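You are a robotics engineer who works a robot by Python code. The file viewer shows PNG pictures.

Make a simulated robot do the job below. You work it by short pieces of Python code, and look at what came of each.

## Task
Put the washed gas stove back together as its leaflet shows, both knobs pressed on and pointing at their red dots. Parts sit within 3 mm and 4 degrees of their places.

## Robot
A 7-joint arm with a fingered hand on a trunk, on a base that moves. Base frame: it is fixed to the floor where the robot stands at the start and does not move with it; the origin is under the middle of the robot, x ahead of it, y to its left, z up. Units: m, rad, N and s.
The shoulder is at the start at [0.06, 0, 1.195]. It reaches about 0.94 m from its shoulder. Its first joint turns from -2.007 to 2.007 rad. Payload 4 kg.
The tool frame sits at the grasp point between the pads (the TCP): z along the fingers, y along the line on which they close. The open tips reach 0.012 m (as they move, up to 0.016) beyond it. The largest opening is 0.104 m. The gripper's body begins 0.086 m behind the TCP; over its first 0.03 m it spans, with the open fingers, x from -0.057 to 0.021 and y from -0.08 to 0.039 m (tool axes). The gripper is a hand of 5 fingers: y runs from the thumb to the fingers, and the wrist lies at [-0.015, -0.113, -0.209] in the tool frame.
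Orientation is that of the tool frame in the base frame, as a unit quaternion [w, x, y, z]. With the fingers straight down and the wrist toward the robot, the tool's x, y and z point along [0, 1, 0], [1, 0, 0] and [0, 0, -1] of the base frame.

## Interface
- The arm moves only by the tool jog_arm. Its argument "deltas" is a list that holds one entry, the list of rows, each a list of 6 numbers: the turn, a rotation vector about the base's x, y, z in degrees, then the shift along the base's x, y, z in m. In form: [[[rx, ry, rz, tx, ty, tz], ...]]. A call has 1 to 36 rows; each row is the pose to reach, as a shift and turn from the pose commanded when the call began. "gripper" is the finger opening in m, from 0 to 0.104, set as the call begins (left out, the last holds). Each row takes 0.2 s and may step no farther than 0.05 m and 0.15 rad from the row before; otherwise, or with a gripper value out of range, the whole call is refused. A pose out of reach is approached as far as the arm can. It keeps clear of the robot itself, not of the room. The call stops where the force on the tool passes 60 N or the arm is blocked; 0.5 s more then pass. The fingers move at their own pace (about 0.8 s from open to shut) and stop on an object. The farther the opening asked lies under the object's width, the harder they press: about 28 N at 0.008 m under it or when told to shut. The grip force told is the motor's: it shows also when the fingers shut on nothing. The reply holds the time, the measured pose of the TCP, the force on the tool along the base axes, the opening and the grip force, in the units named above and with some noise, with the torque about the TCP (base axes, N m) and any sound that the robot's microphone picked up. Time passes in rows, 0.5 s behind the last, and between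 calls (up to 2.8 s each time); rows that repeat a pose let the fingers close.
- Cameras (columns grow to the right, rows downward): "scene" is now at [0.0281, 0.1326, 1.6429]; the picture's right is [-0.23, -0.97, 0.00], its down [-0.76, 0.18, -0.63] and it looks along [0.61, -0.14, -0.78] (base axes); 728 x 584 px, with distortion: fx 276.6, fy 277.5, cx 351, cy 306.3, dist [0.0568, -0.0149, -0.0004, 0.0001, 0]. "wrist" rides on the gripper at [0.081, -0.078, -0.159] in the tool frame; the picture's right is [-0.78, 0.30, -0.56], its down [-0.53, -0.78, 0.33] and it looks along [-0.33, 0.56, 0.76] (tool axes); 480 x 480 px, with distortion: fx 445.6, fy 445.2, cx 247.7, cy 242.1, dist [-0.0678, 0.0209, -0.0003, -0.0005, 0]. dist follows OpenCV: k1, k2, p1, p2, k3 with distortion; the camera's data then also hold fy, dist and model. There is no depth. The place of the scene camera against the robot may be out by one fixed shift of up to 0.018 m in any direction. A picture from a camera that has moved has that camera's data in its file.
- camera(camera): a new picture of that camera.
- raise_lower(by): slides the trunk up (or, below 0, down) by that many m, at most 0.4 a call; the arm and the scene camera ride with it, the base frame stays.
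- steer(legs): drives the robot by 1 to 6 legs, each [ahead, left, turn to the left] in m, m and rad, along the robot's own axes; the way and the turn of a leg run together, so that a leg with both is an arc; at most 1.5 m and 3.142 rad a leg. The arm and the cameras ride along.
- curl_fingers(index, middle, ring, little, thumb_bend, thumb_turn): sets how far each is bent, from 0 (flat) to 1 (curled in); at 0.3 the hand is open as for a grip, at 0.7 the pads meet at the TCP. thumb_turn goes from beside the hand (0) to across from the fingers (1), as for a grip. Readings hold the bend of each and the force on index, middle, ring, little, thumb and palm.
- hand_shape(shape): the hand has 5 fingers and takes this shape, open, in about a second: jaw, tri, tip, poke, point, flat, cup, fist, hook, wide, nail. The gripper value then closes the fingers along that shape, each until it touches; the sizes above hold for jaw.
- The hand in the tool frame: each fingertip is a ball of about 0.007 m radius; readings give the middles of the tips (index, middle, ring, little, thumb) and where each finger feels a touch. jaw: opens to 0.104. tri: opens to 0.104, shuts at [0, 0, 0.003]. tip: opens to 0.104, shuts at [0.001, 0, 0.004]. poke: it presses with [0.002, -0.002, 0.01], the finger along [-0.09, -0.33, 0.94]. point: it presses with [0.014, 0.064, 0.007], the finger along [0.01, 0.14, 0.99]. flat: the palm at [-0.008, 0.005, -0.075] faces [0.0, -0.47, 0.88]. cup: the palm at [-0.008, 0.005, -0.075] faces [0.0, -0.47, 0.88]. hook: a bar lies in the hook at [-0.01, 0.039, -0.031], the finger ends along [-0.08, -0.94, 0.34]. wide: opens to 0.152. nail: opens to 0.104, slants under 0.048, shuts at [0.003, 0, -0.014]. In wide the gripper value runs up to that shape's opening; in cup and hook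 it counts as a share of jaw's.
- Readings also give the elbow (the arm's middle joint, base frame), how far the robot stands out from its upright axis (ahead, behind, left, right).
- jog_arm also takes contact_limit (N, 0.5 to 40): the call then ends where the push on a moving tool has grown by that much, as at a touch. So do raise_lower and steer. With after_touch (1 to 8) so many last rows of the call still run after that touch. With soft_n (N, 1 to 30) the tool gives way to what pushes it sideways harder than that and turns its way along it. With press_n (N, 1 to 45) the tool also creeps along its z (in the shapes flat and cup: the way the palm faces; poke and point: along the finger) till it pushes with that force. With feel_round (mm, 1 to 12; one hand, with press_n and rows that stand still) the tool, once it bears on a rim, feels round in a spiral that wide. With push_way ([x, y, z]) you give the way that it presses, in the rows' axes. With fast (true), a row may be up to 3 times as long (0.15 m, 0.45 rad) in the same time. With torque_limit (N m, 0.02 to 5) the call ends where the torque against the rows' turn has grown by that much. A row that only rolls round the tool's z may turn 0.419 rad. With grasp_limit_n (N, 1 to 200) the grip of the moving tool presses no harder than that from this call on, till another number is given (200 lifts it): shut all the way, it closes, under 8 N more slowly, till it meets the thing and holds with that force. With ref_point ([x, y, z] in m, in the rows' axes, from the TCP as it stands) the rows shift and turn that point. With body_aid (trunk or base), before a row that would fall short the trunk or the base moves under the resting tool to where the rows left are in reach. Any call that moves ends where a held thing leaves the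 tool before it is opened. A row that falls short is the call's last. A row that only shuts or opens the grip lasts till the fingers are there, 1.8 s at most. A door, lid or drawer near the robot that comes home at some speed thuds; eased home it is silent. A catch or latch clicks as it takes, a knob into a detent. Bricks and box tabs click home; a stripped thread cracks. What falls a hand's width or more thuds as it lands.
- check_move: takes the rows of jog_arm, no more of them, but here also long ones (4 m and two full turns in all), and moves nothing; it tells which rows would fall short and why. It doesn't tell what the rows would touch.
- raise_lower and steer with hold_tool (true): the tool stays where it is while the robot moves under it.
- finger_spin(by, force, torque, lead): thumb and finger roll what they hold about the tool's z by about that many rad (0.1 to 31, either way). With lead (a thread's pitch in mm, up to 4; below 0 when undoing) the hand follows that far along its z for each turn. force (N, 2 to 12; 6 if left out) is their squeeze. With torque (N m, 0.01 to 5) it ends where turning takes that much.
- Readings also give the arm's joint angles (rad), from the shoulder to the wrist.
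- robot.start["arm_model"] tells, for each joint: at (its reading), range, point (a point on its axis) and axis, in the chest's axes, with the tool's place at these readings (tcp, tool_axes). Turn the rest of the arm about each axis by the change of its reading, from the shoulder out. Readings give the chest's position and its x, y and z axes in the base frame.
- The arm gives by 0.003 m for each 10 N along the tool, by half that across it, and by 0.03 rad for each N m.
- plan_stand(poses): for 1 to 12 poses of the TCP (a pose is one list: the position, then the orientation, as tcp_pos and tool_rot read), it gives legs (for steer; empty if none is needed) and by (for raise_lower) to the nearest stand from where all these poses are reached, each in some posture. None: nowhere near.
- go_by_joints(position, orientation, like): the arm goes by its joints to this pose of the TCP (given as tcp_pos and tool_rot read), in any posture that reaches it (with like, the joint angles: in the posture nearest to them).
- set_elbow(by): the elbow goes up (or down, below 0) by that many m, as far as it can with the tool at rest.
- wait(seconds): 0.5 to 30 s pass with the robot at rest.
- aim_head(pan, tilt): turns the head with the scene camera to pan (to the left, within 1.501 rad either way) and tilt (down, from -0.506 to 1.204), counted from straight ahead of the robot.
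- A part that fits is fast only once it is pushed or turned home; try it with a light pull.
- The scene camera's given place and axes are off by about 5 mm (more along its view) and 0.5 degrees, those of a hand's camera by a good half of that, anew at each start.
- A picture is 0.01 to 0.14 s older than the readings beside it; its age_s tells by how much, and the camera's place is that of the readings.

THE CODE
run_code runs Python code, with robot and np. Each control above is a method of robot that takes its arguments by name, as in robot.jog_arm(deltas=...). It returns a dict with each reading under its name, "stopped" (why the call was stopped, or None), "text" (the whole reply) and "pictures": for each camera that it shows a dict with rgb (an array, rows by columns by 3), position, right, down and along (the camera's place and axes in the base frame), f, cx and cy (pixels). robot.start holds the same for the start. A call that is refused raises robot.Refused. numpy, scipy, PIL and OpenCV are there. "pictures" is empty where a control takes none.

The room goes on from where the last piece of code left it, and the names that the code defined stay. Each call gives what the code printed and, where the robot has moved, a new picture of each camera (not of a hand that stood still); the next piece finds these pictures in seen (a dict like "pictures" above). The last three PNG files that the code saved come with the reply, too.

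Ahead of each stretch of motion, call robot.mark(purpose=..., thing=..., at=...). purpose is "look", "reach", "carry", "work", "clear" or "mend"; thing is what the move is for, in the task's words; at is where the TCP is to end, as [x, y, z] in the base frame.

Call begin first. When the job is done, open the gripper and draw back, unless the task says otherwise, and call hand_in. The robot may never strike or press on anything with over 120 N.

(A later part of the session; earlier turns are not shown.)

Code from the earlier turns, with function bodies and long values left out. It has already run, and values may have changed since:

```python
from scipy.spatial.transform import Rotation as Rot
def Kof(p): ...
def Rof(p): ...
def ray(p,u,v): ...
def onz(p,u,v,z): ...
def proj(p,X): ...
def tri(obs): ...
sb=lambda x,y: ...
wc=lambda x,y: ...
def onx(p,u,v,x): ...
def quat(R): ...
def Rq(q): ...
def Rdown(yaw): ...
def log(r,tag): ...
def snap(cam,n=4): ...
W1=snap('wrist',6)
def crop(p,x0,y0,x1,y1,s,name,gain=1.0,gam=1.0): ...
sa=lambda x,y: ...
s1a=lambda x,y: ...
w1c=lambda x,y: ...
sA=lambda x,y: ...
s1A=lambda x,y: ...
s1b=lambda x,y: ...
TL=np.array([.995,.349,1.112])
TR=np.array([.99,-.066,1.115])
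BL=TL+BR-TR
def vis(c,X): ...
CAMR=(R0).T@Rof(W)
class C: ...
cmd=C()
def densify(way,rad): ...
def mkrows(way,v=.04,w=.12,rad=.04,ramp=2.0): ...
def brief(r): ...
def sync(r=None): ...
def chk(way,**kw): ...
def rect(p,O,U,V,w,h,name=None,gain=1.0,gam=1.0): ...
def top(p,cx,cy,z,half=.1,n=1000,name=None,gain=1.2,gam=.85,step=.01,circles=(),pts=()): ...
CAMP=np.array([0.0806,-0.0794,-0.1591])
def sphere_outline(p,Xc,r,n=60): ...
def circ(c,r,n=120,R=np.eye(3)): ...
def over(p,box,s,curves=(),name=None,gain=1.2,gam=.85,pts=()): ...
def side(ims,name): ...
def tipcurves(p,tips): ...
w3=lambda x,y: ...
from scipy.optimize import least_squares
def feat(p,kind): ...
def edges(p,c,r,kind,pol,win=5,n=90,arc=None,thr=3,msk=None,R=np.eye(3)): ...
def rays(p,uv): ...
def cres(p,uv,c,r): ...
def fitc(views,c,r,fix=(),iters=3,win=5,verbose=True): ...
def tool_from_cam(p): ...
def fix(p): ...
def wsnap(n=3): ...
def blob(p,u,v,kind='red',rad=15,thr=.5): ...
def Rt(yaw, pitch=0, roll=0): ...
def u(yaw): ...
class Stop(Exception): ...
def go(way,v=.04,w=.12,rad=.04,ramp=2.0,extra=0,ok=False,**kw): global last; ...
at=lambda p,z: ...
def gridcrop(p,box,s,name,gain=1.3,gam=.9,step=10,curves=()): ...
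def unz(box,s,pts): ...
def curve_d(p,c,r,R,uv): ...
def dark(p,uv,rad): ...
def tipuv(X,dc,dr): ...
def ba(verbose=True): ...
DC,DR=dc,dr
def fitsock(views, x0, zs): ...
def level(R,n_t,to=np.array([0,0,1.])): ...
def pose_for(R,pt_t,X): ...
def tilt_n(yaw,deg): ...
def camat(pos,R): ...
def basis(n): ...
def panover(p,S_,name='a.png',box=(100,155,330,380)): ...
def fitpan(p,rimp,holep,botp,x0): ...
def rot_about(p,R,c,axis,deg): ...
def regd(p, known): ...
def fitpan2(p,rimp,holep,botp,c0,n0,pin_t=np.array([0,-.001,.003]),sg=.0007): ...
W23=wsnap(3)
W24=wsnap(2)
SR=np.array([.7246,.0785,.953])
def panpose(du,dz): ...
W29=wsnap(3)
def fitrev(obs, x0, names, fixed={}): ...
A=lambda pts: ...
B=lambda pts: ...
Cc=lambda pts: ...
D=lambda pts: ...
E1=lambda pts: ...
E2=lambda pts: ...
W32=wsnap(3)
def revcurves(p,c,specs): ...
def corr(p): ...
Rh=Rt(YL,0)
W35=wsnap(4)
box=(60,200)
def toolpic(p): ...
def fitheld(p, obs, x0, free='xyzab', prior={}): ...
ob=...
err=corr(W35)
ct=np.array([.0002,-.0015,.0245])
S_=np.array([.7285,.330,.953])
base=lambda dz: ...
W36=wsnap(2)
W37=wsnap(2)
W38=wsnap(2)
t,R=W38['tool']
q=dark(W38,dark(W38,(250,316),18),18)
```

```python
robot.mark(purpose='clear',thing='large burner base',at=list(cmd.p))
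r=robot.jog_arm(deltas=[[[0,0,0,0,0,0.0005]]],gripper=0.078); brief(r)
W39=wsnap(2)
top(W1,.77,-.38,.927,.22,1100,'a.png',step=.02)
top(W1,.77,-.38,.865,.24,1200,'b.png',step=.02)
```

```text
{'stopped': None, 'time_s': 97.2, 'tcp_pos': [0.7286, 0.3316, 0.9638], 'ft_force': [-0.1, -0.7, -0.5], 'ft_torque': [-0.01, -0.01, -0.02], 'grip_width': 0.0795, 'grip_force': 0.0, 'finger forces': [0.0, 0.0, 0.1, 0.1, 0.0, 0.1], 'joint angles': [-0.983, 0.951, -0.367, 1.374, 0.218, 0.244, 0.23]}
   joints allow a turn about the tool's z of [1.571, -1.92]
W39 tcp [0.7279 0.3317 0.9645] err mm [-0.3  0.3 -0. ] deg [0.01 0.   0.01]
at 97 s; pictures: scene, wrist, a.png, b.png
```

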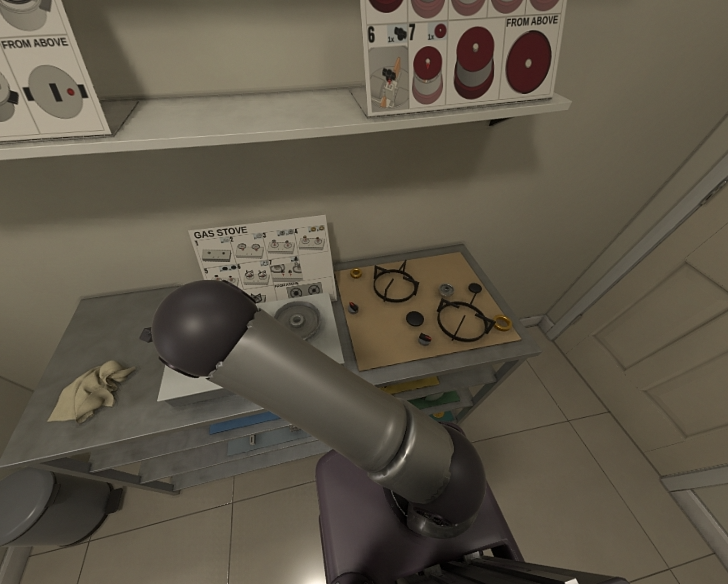

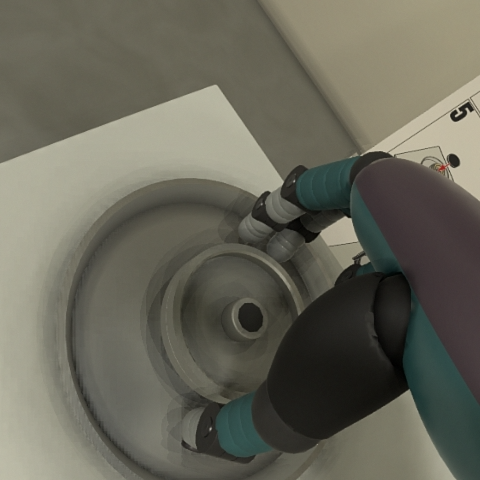

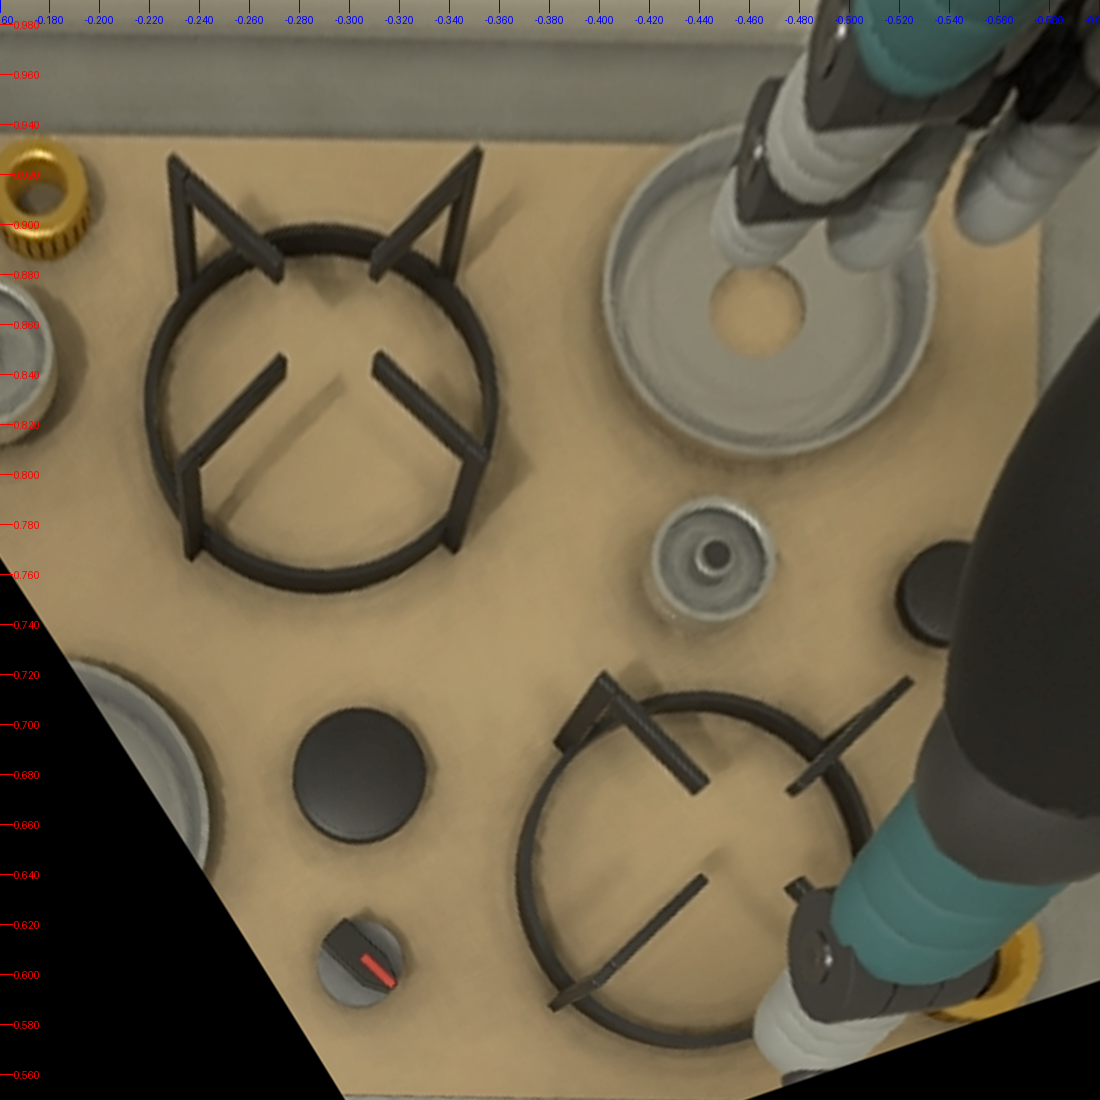

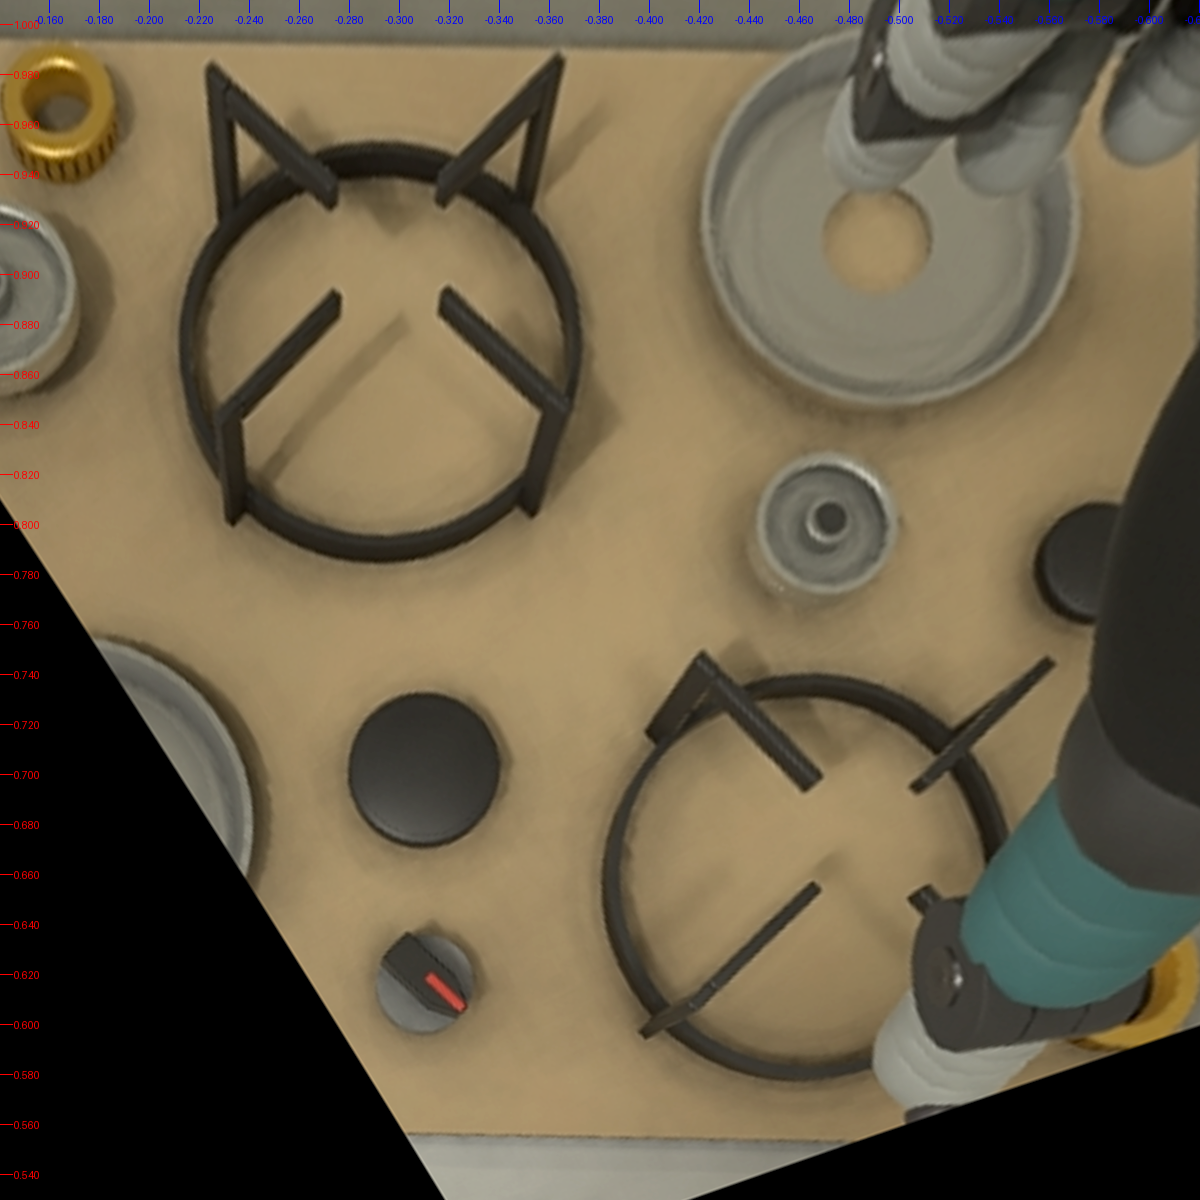

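```python
pre=np.array([.789,-.463,.945]); Rg=Rt(-10,0)
way=[(at(cmd.p,1.02),cmd.R),([.74,.1,1.05],Rt(15,0)),([.775,-.38,1.03],Rt(-8,0)),(pre,Rg)]
robot.mark(purpose='reach',thing='small burner base',at=list(pre))
r=go(way,v=.046,rad=[.03,.08,.07],gripper=.074,extra=1)
W40=wsnap(3)
q=dark(W40,dark(W40,proj(W40,[.789,-.463,.8905])[0],15),15); print(q,[onz(W40,*q,z) for z in (.888,.8905,.893)])
print(tri([(W40,*q),(W1,*dark(W1,(222,288),6)),(W24,364.8,469.5)]))
over(W40,(0,0,480,480),2,revcurves(W40,onz(W40,*q,.8905),[(.027,.886),(.027,.874),(.0066,.8905)]),'a.png')
```

```text
{'stopped': None, 'time_s': 102.8, 'tcp_pos': [0.7877, -0.4642, 0.9455], 'ft_force': [-0.4, 0.1, 0.4], 'ft_torque': [0.03, 0.01, -0.02], 'grip_width': 0.0764, 'grip_force': 0.1, 'finger forces': [0.0, 0.0, 0.1, 0.0, 0.0, 0.1], 'joint angles': [0.888, 1.023, 0.335, 1.286, 0.227, 0.318, -0.806]}
   joints allow a turn about the tool's z of [2.443, -1.222]
W40 tcp [ 0.7895 -0.466   0.946 ] err mm [ 0.5 -3.   1. ] deg [0.06 0.02 0.08]
[177.3491 340.3008] [array([ 0.788 , -0.4629,  0.888 ]), array([ 0.7873, -0.4619,  0.8905]), array([ 0.7865, -0.4608,  0.893 ])]
(array([ 0.788 , -0.462 ,  0.8908]), [0.0008, 0.0004, 0.0006])
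at 103 s; pictures: scene, wrist, a.png
```

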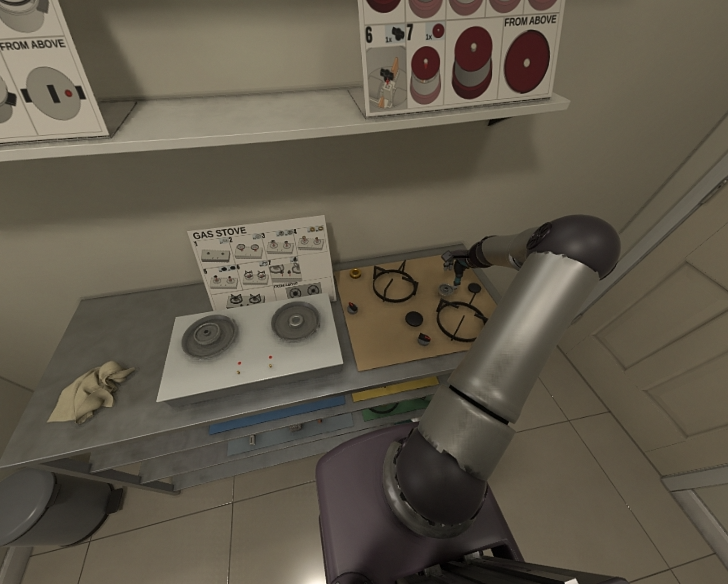

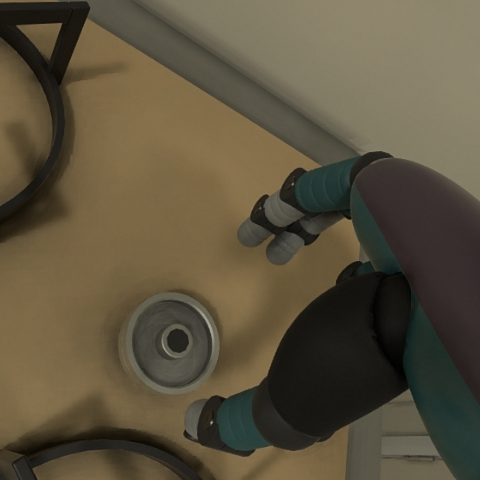

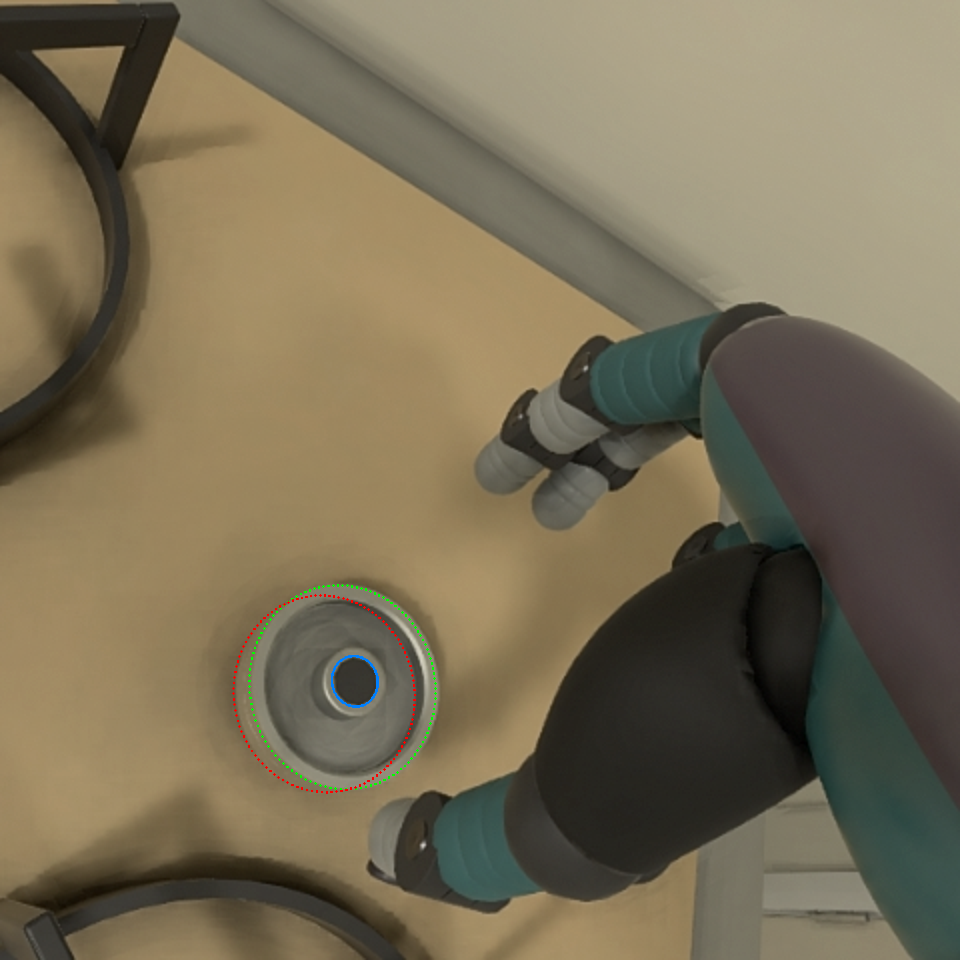

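```python
X=onz(W40,*q,.8905); err=corr(W40); tg=at(X+.001*u(-10),.8835)-err
robot.mark(purpose='reach',thing='small burner base',at=list(tg))
r=go([(at(tg,.915),Rg),(tg,Rg)],v=.014,rad=.01)
r=robot.jog_arm(deltas=[[[0]*6]],gripper=0.036,grasp_limit_n=15); brief(r); print(r['fingertips'])
W41=wsnap(2)
q=dark(W41,dark(W41,(250,316),18),18); X=onz(W41,*q,.8905); print(q,X, W41['tool'][1].T@(X-W41['tool'][0]))
```

```text
{'stopped': None, 'time_s': 104.7, 'tcp_pos': [0.7886, -0.46, 0.8819], 'ft_force': [0.0, 0.0, -0.4], 'ft_torque': [-0.03, -0.02, 0.03], 'grip_width': 0.0764, 'grip_force': 0.0, 'finger forces': [0.1, 0.0, 0.0, 0.0, 0.2, 0.1], 'joint angles': [0.899, 1.155, 0.367, 1.26, 0.209, 0.222, -0.852]}
   joints allow a turn about the tool's z of [2.269, -1.222]
{'stopped': None, 'time_s': 106.0, 'tcp_pos': [0.7884, -0.46, 0.8815], 'ft_force': [0.3, -0.1, 0.0], 'ft_torque': [0.03, -0.01, 0.02], 'grip_width': 0.0457, 'grip_force': 15.5, 'finger forces': [7.2, 7.5, 0.1, 0.1, 14.4, 0.0], 'joint angles': [0.901, 1.157, 0.367, 1.262, 0.209, 0.222, -0.852]}
   mean force [-0.01, 0.36, 0.02]
   touch [[0.0076, 0.0235, 0.0041], [-0.0064, 0.0241, 0.0034], None, None, [0.0003, -0.0284, 0.0035]]
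   joints allow a turn about the tool's z of [2.269, -1.222]
[[0.0093, 0.0279, 0.0037], [-0.0073, 0.0296, 0.0043], [-0.0254, -0.0072, -0.0587], [-0.036, -0.0082, -0.0651], [0.0004, -0.0327, 0.003]]
W41 tcp [ 0.7888 -0.4604  0.8821] err mm [ 1.  -1.4 -0.4] deg [0.07 0.   0.12]
[253.5168 319.4261] [ 0.7863 -0.4609  0.8905] [-0.0009 -0.0023 -0.0084]
at 106 s; pictures: scene, wrist
```

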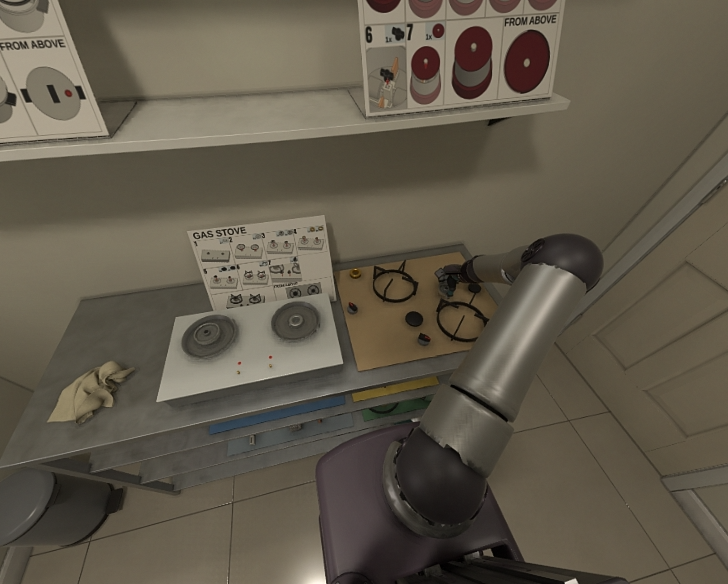

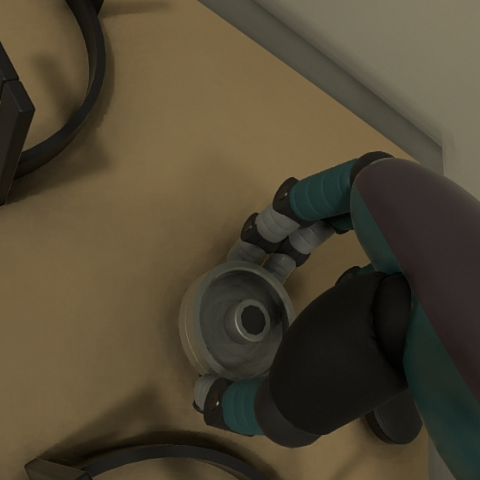

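```python
YR=10; Rh=Rt(YR,0)
hov=SR-.032*u(YR+90)+[0,0,.0235+.022]
way=[(at(cmd.p,.98),Rg),([.76,-.3,1.03],Rt(-3,0)),([.735,-.05,1.03],Rh),(hov,Rh)]
robot.mark(purpose='carry',thing='small burner base',at=list(hov))
r=go(way,v=.042,rad=[.04,.08,.05],ramp=2.5,extra=1)
W42=wsnap(4)
gridcrop(W42,(60,220,330,430),4.5,'a.png',curves=revcurves(W42,SR,[(.021,SR[2]),(.0125,SR[2])]))
```

```text
{'stopped': None, 'time_s': 110.8, 'tcp_pos': [0.7325, 0.0467, 0.9978], 'ft_force': [0.6, 1.0, -1.0], 'ft_torque': [0.02, 0.0, -0.04], 'grip_width': 0.0443, 'grip_force': 14.3, 'finger forces': [6.9, 9.2, 0.1, 0.0, 15.4, 0.0], 'joint angles': [-0.428, 0.578, -0.166, 1.923, 0.344, 0.007, -0.194]}
   touch [[0.0083, 0.0222, 0.004], [-0.0078, 0.024, 0.0023], None, None, [-0.0008, -0.029, 0.0036]]
   joints allow a turn about the tool's z of [3.316, -3.665]
W42 tcp [0.7316 0.0487 0.9999] err mm [1.5 1.7 1.4] deg [0.04 0.16 0.06]
at 111 s; pictures: scene, wrist, a.png
```

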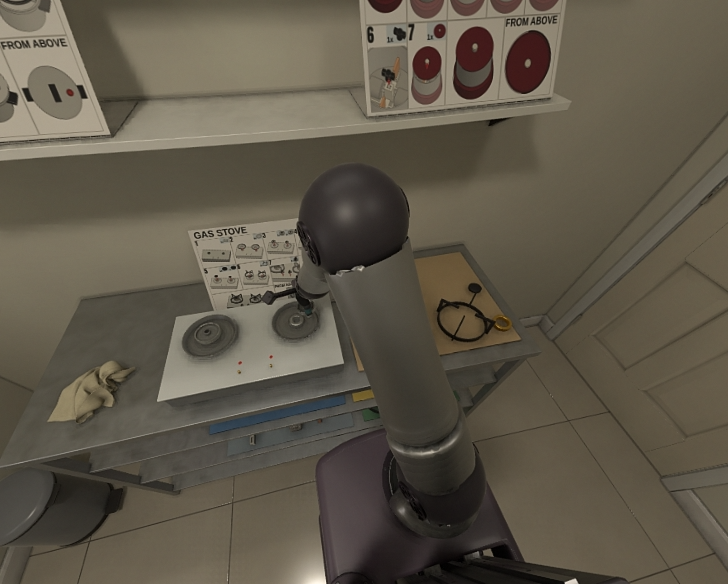

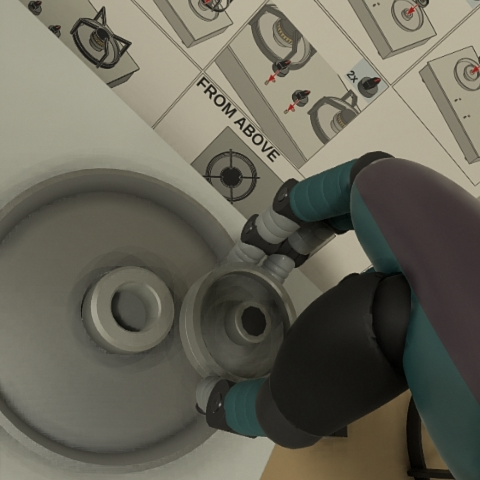

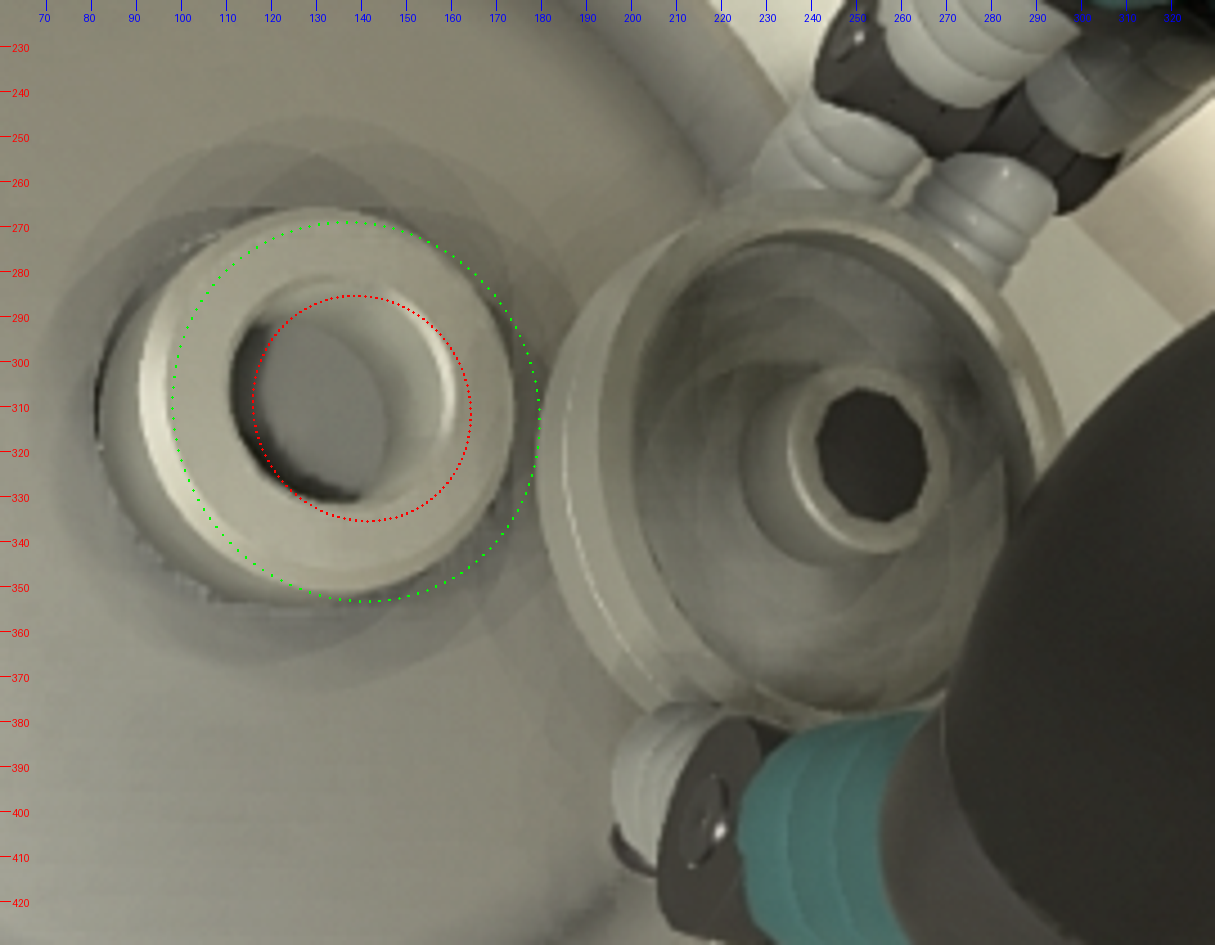

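```python
def avgpose(p,r):
    # same picture, with the tool pose averaged over both readings and the command
    t,R=p['tool']; t2=np.array(r['tcp_pos']); R2=Rq(r['tool_rot'])
    tm=(t+t2+cmd.p)/3; Rm=Rot.from_matrix([R,R2,cmd.R]).mean().as_matrix()
    q=dict(p); q['tool']=(tm,Rm); return fix(q)
Q=avgpose(W42,r); box=(60,220)
sk=fitrev([(Q,'R','z',unz(box,4.5,[(320,205),(240,220),(170,285),(140,370),(160,490),(230,570),(330,598),(430,565),(495,495),(514,410),(495,310),(420,232)])),(Q,'Ri','z',unz(box,4.5,[(330,277),(265,305),(230,385),(255,460),(310,497),(360,501),(430,468),(458,400),(435,320),(390,287)]))],dict(x=.725,y=.08,R=.021,Ri=.0125),None,fixed=dict(z=.953))
ob=[(.027,0,unz(box,4.5,[(790,188),(700,212),(630,300),(598,440),(620,570),(690,690),(880,205),(980,285),(1040,375),(1062,440)])),
    (.0232,0,unz(box,4.5,[(790,228),(720,248),(660,320),(632,440),(655,560),(715,655),(790,705),(880,250),(960,320),(1015,410),(1035,490)])),
    (.0064,.0045,unz(box,4.5,[(858,387),(828,405),(817,445),(830,490),(860,518),(895,518),(925,470),(915,425),(890,393)]))]
c,n=fitheld(W42,ob,[0,-.002,-.0035],prior={'z':(-.0035,.0004)})
t,R=Q['tool']; ct=(c-n*.027)*.5+.5*np.array([-.0003,-.002,.0235]); print(ct)
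S_=np.array([sk['x'],sk['y'],.953]); err=t-cmd.p; base=lambda dz:pose_for(R,ct,S_+[0,0,dz])-err
print(base(0))
```

```text
{'x': 0.7237, 'y': 0.0806, 'R': 0.0214, 'Ri': 0.0126, 'z': 0.953} rms 1.27
held [-0.0011 -0.0026 -0.0036] tilt deg [-0.2188  1.7149] rms 0.8
[-0.0003 -0.0022  0.0235]
[0.7246 0.0808 0.9762]
at 111 s; pictures: none, as the robot has not moved
```

```python
robot.mark(purpose='carry',thing='small burner base',at=list(base(-.013)))
r=go([(base(.014),Rh),(base(.005),Rh)],v=.012,rad=.01)
r=go([(base(-.019),Rh)],v=.004,ramp=1,contact_limit=7,ok=True)
W43=wsnap(2); t,R=W43['tool']; print('stem',t+R@ct-S_)
```

```text
{'stopped': None, 'time_s': 112.7, 'tcp_pos': [0.7254, 0.0806, 0.9805], 'ft_force': [0.7, -0.1, 0.0], 'ft_torque': [0.0, 0.0, 0.01], 'grip_width': 0.0445, 'grip_force': 14.7, 'finger forces': [7.1, 8.8, 0.2, 0.0, 15.0, 0.0], 'joint angles': [-0.571, 0.637, -0.241, 1.906, 0.391, -0.019, -0.14]}
   touch [[0.0081, 0.0234, 0.0038], [-0.0062, 0.0241, 0.0034], None, None, [0.0, -0.0291, 0.0032]]
   joints allow a turn about the tool's z of [3.142, -3.665]
{'stopped': "stopped in row 7: the force on the tool changed by as much as was asked; the commanded pose now lies on the row's line, as far along as the tool got", 'time_s': 114.8, 'tcp_pos': [0.726, 0.081, 0.9641], 'ft_force': [-0.3, 0.2, 0.9], 'ft_torque': [0.0, 0.02, 0.0], 'grip_width': 0.045, 'grip_force': 15.5, 'finger forces': [7.2, 9.4, 0.0, 0.1, 15.3, 0.1], 'joint angles': [-0.541, 0.679, -0.202, 1.901, 0.384, -0.061, -0.136]}
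   touch [[0.0074, 0.0223, 0.0042], [-0.0076, 0.0235, 0.0032], None, None, [-0.0004, -0.029, 0.0034]]
   joints allow a turn about the tool's z of [3.142, -3.665]
   stopped in row 7 the force on the tool changed by as much as was asked; the commanded pose now lies on the row's line, as far along as the tool got
W43 tcp [0.7275 0.0809 0.9649] err mm [0. 0. 0.] deg [0. 0. 0.]
stem [ 0.0016 -0.0004 -0.0116]
at 115 s; pictures: scene, wrist
```

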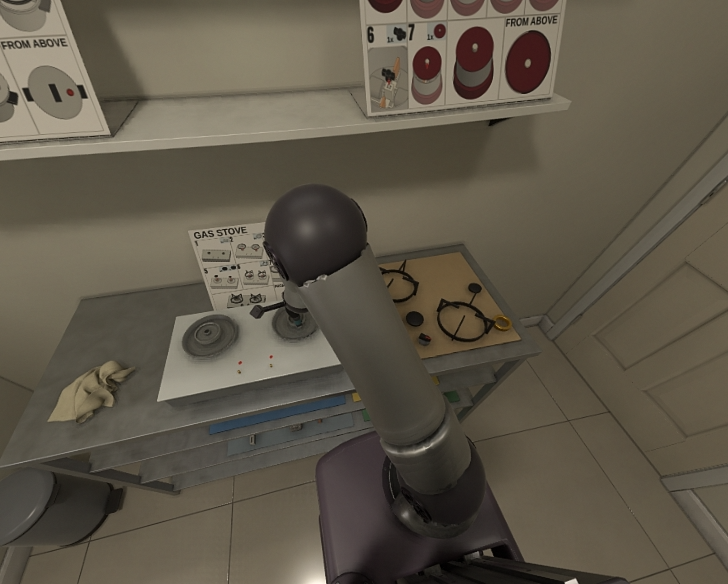

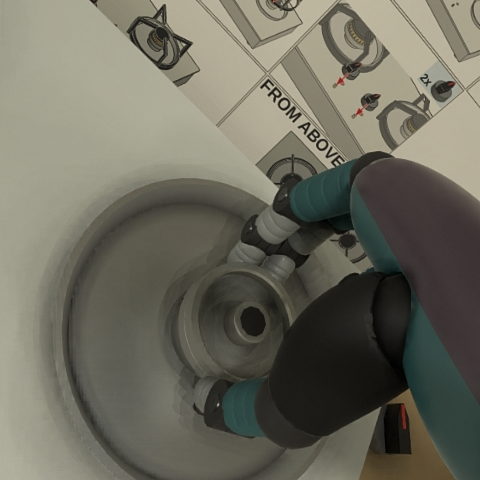

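```python
robot.mark(purpose='clear',thing='small burner base',at=list(cmd.p))
r=robot.jog_arm(deltas=[[[0,0,0,0,0,0.0005]]],gripper=0.062); brief(r)
W44=wsnap(2)
print('table back',[onz(W23,*q,.856) for q in [(0,48),(320,88)]],[onz(W40,*q,.856) for q in [(130,10),(350,150)]],[onz(W32,*q,.856) for q in [(200,113),(270,172)]])
rect(W42,TL,(TR-TL)/1500,(BL-TL)/1050,1500,1050,'a.png',1.2)
rect(W29,TL,(TR-TL)/1500,(BL-TL)/1050,1500,1050,'b.png',1.1)
top(W1,.62,-.57,.8725,.06,800,'c.png')
```

```text
{'stopped': None, 'time_s': 116.2, 'tcp_pos': [0.7245, 0.0799, 0.9624], 'ft_force': [-0.3, -0.1, -0.4], 'ft_torque': [0.01, 0.03, 0.01], 'grip_width': 0.0629, 'grip_force': 0.0, 'finger forces': [0.0, 0.0, 0.0, 0.1, 0.1, 0.0], 'joint angles': [-0.536, 0.675, -0.199, 1.906, 0.382, -0.065, -0.138]}
   joints allow a turn about the tool's z of [3.142, -3.665]
W44 tcp [0.7258 0.0787 0.9651] err mm [-1.7 -2.2  0.2] deg [-0.07 -0.04 -0.03]
table back [array([ 1.0422, -0.3953,  0.856 ]), array([ 1.0374, -0.6599,  0.856 ])] [array([ 1.0303, -0.3715,  0.856 ]), array([ 1.0354, -0.6083,  0.856 ])] [array([ 1.0526, -0.0877,  0.856 ]), array([ 1.0481, -0.1604,  0.856 ])]
at 116 s; pictures: scene, wrist, a.png, b.png, c.png
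```

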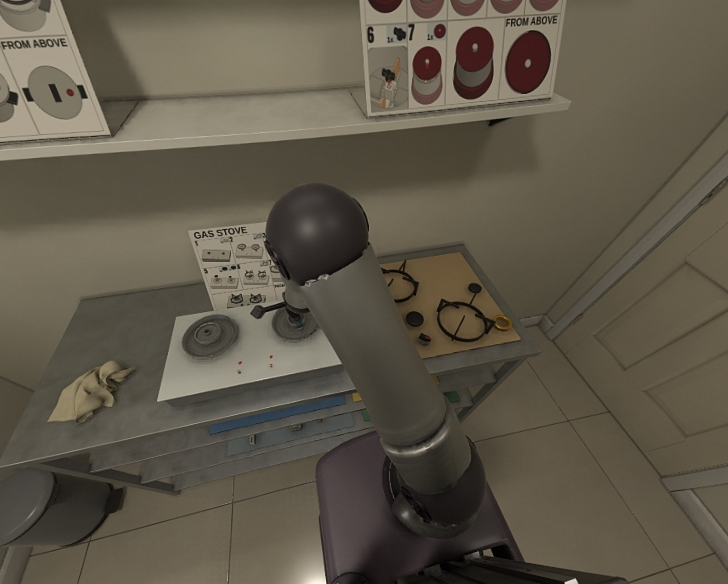

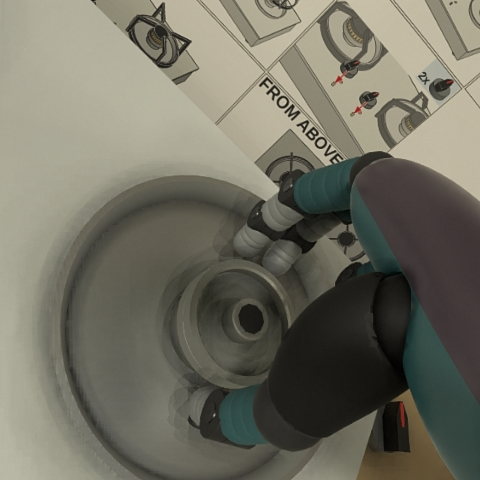

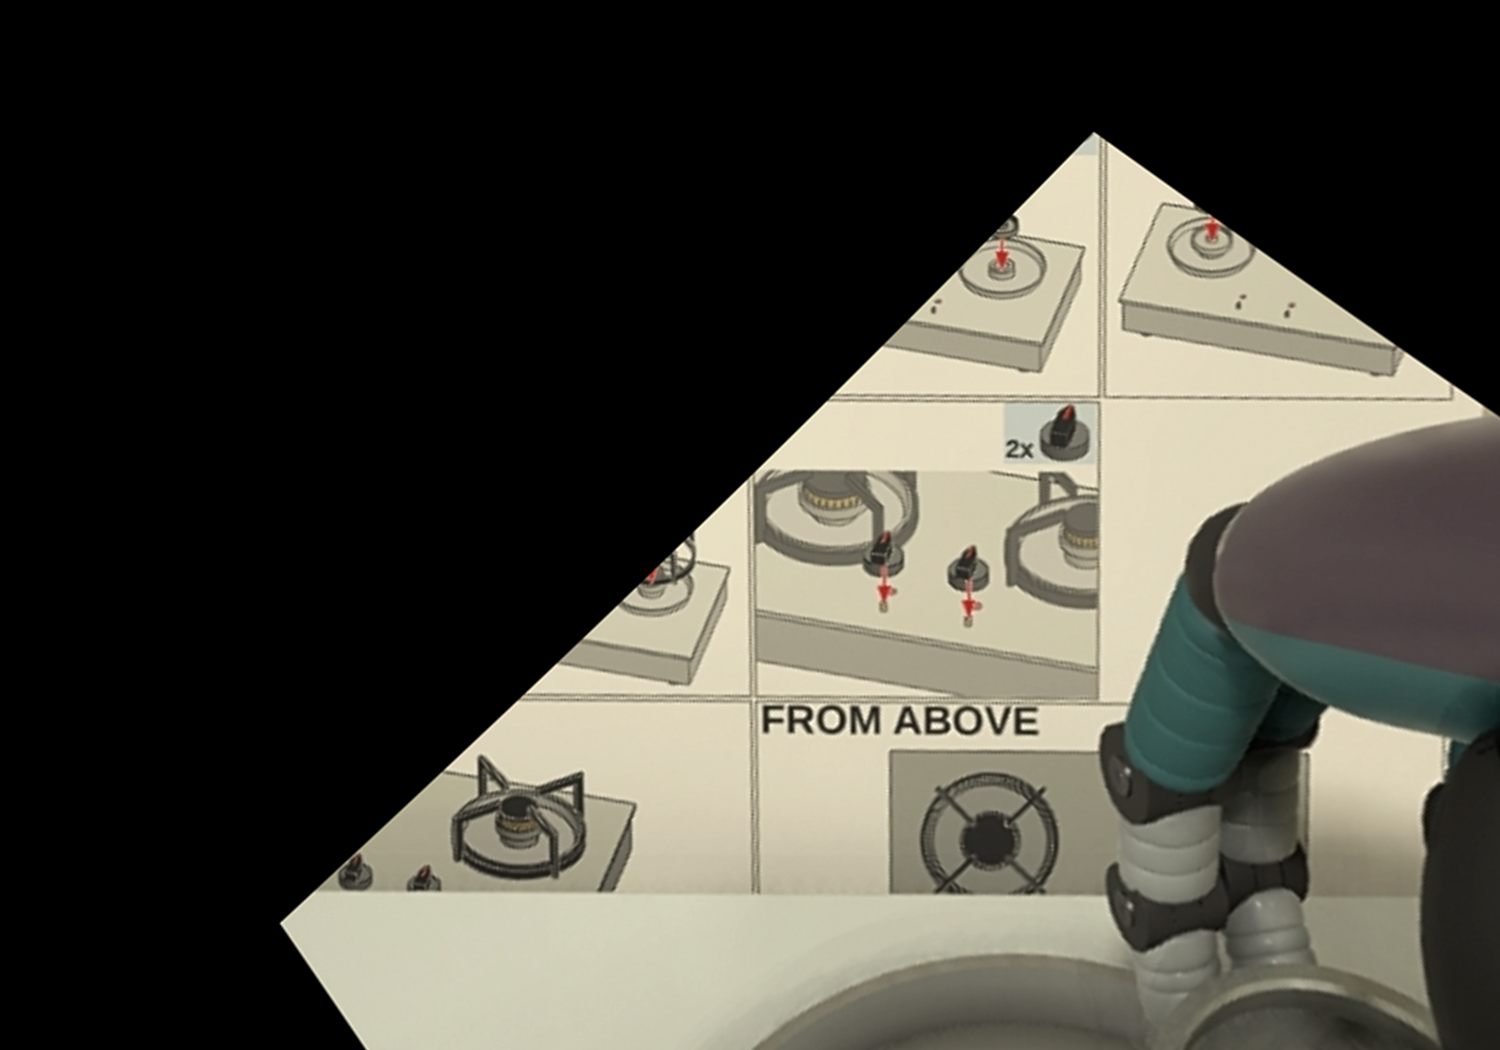

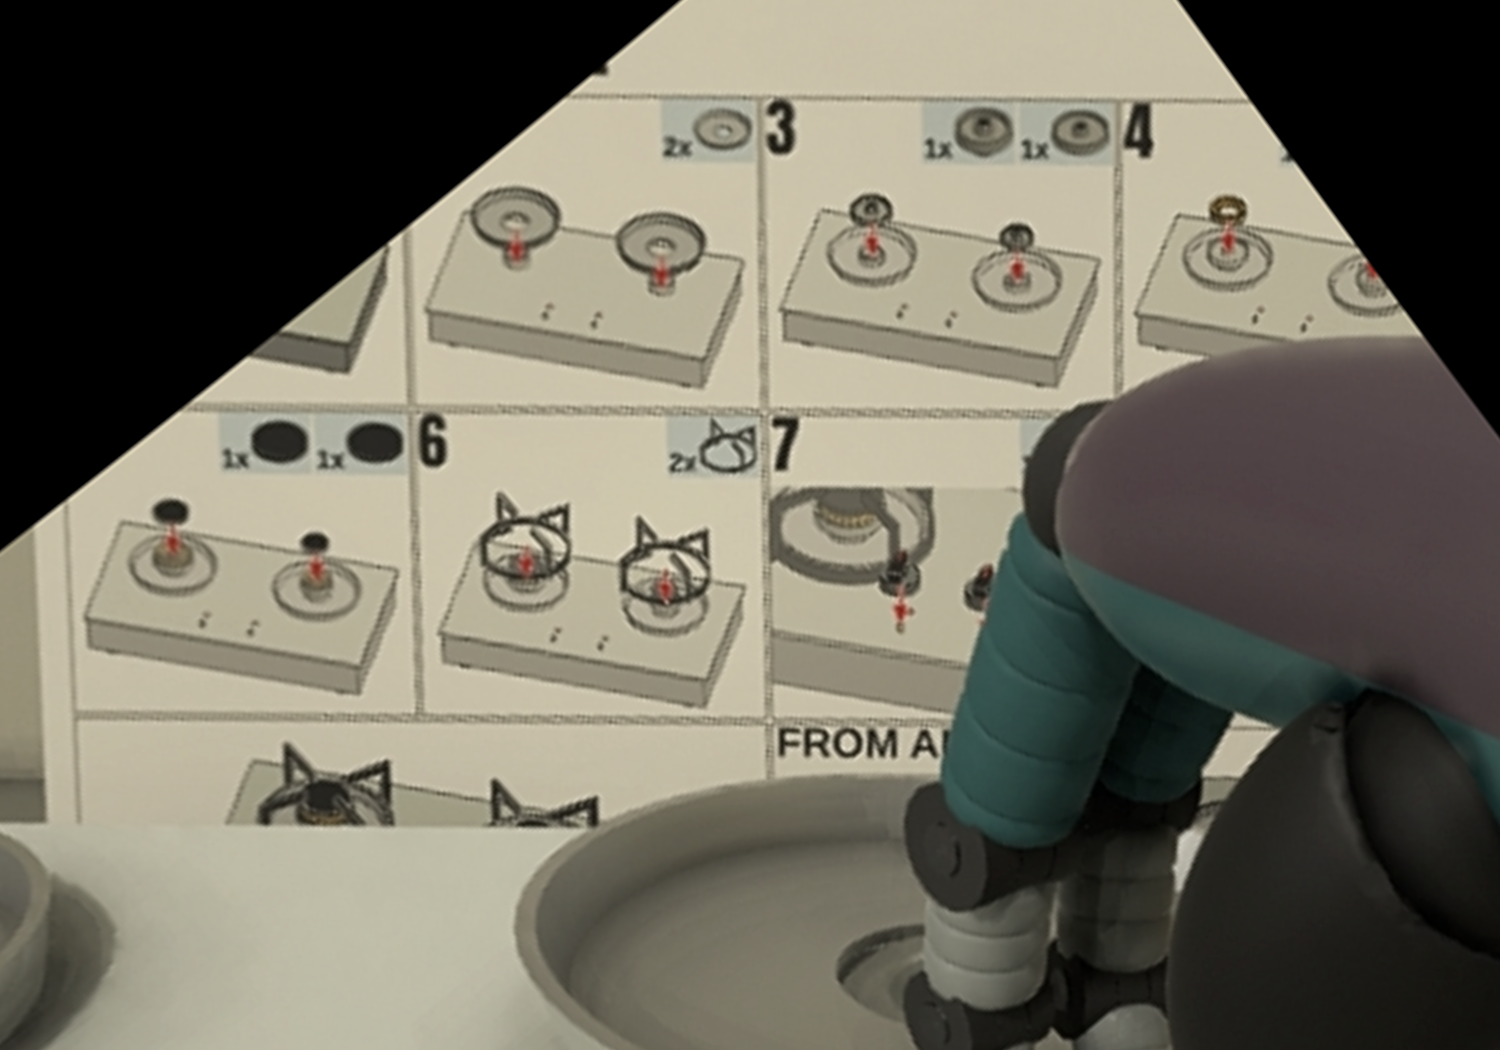

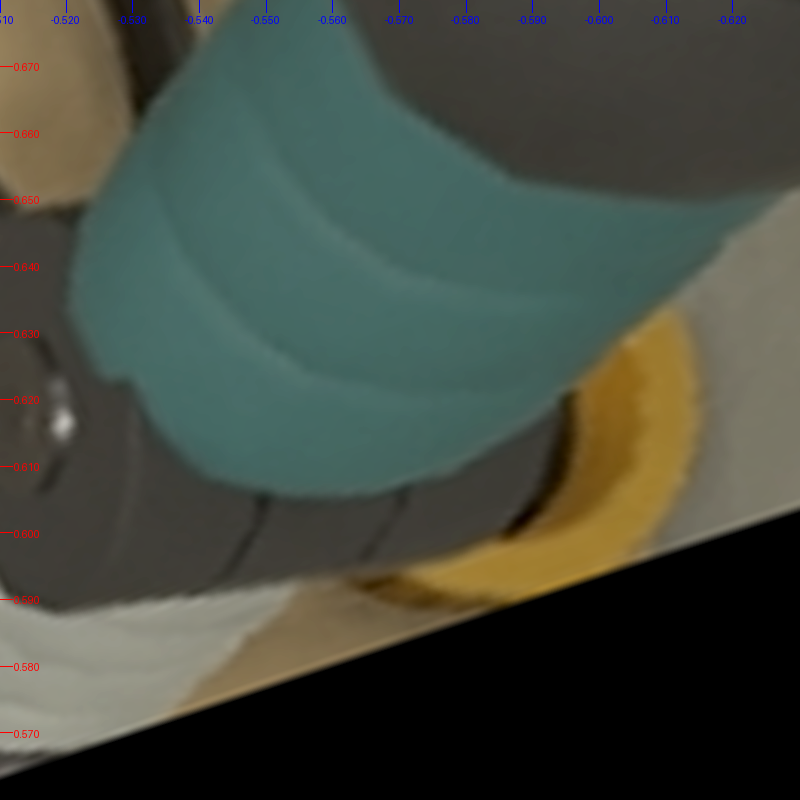

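```python
pre=np.array([.961,-.164,.925]); Rg=Rt(10,0)
way=[(at(cmd.p,1.01),cmd.R),([.8,-.14,1.02],Rg),([.955,-.164,.97],Rg),(pre,Rg)]
robot.mark(purpose='reach',thing='small brass ring',at=list(pre))
r=go(way,v=.044,rad=[.025,.08,.04],gripper=.06,extra=1)
W45=wsnap(3); Q=avgpose(W45,r)
gridcrop(Q,(110,250,270,410),6,'a.png',curves=revcurves(Q,[.962,-.163],[(.0227,.8725),(.0139,.8725),(.0227,.8585)]))
```

```text
{'stopped': None, 'time_s': 120.3, 'tcp_pos': [0.9571, -0.1654, 0.9252], 'ft_force': [0.4, -0.2, 0.4], 'ft_torque': [0.01, 0.04, -0.01], 'grip_width': 0.0602, 'grip_force': 0.0, 'finger forces': [0.0, 0.1, 0.1, 0.1, 0.0, 0.1], 'joint angles': [0.262, 1.178, 0.213, 0.993, 0.126, 0.372, -0.513]}
   joints allow a turn about the tool's z of [1.571, -0.873]
W45 tcp [ 0.9572 -0.166   0.925 ] err mm [-3.8 -2.   0. ] deg [-0.12 -0.25 -0.02]
at 120 s; pictures: scene, wrist, a.png
```

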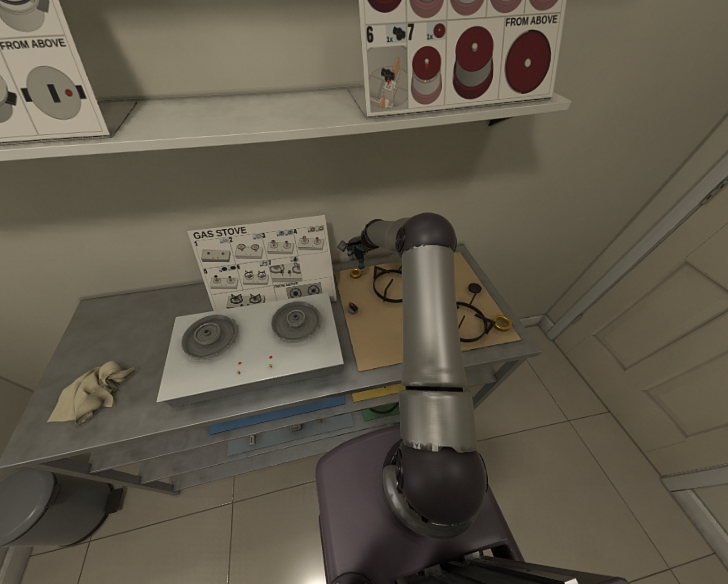

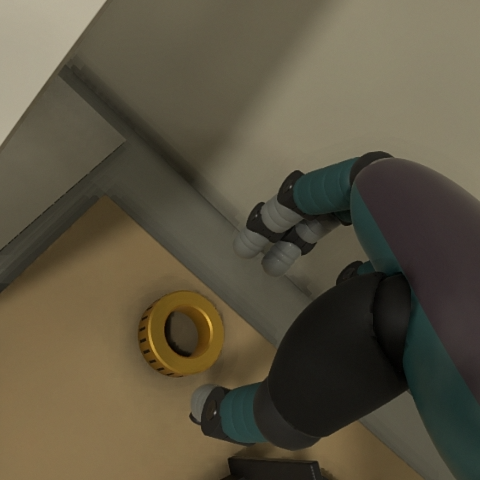

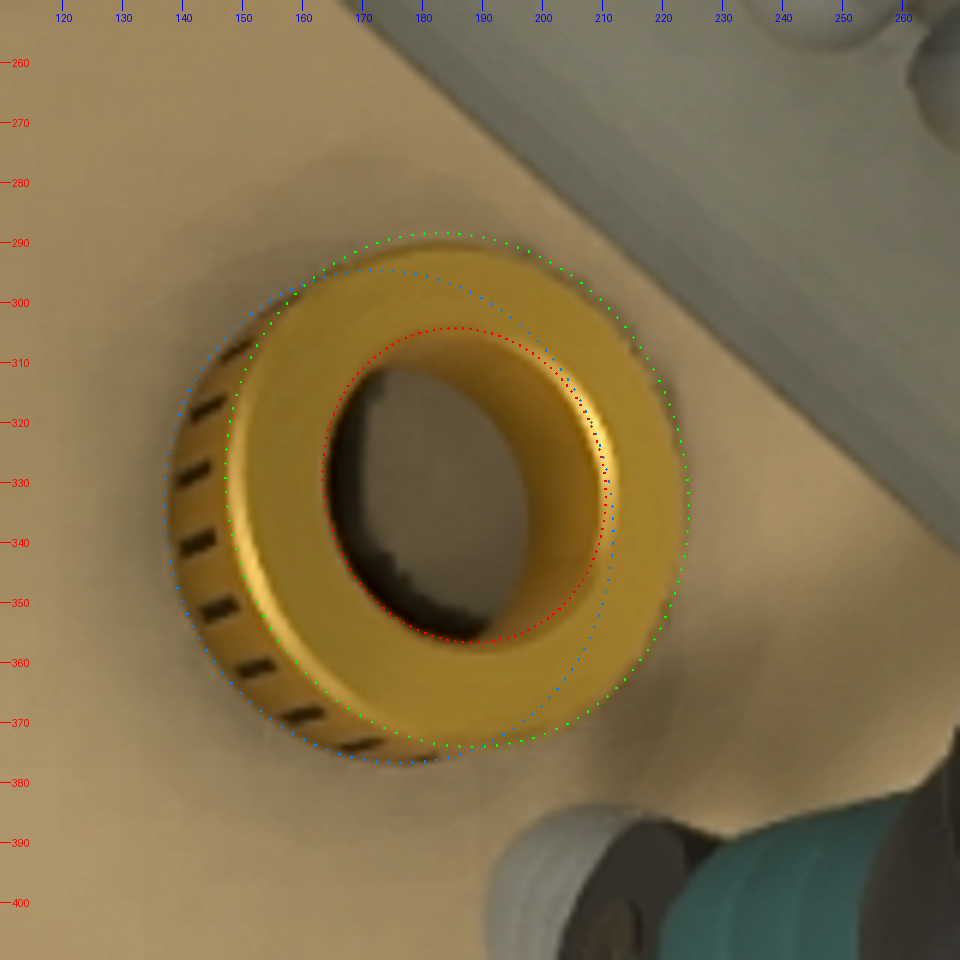

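```python
def avgpose(p,r):
    t,R=p['tool']; t2=np.array(r['tcp_pos']); R2=Rq(r['tool_rot'])
    q=dict(p); q['tool']=((t+t2)/2,Rot.from_matrix([R,R2,cmd.R]).mean().as_matrix()); return fix(q)
Q=avgpose(W45,r); box=(110,250)
sk=fitrev([(Q,'R','z',unz(box,6,[(440,239),(370,255),(520,255),(610,320),(672,420),(686,510),(665,620),(600,705),(520,742)])),(Q,'Ri','z',unz(box,6,[(326,480),(345,560),(400,630),(470,654),(340,410),(380,362)])),(Q,'R','zb',unz(box,6,[(166,520),(185,410),(185,610),(240,695),(320,752),(400,767)]))],dict(x=.962,y=-.163,R=.0227,Ri=.0139,zb=.8585),None,fixed=dict(z=.8725))
err=corr(Q); tg=at(np.array([sk['x'],sk['y'],0])+.0015*u(10),.8722)-err
robot.mark(purpose='reach',thing='small brass ring',at=list(tg))
r=go([(at(tg,.9),Rg),(tg,Rg)],v=.012,rad=.01)
r=robot.jog_arm(deltas=[[[0]*6]],gripper=0.03,grasp_limit_n=10); brief(r); print(r['fingertips'])
W46=wsnap(3)
gridcrop(W46,(170,250,320,400),6,'a.png')
```

```text
{'x': 0.9604, 'y': -0.164, 'R': 0.0224, 'Ri': 0.014, 'zb': 0.8577, 'z': 0.8725} rms 0.32
{'stopped': None, 'time_s': 122.2, 'tcp_pos': [0.963, -0.1614, 0.8722], 'ft_force': [-0.7, 0.3, 0.6], 'ft_torque': [-0.02, 0.03, 0.0], 'grip_width': 0.0602, 'grip_force': 0.0, 'finger forces': [0.0, 0.0, 0.0, 0.0, 0.0, 0.0], 'joint angles': [0.251, 1.304, 0.222, 0.915, 0.12, 0.328, -0.531]}
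   joints allow a turn about the tool's z of [1.571, -0.698]
{'stopped': None, 'time_s': 123.7, 'tcp_pos': [0.9619, -0.1625, 0.8702], 'ft_force': [-0.5, 0.6, -0.4], 'ft_torque': [-0.02, -0.01, -0.03], 'grip_width': 0.0376, 'grip_force': 9.9, 'finger forces': [5.2, 5.0, 0.1, 0.0, 9.9, 0.0], 'joint angles': [0.251, 1.304, 0.222, 0.915, 0.12, 0.326, -0.531]}
   mean force [-0.2, -0.23, 0.19]
   touch [[0.0066, 0.0186, 0.0046], [-0.0076, 0.0214, 0.0044], None, None, [0.0, -0.0217, 0.0037]]
   joints allow a turn about the tool's z of [1.571, -0.698]
[[0.0092, 0.0241, 0.0032], [-0.009, 0.0249, 0.0043], [-0.0239, -0.0067, -0.0616], [-0.0362, -0.0073, -0.0687], [0.0007, -0.0283, 0.003]]
W46 tcp [ 0.963  -0.1619  0.8713] err mm [-2.8  0.1 -0.7] deg [-0.26 -0.21  0.  ]
at 124 s; pictures: scene, wrist, a.png
```

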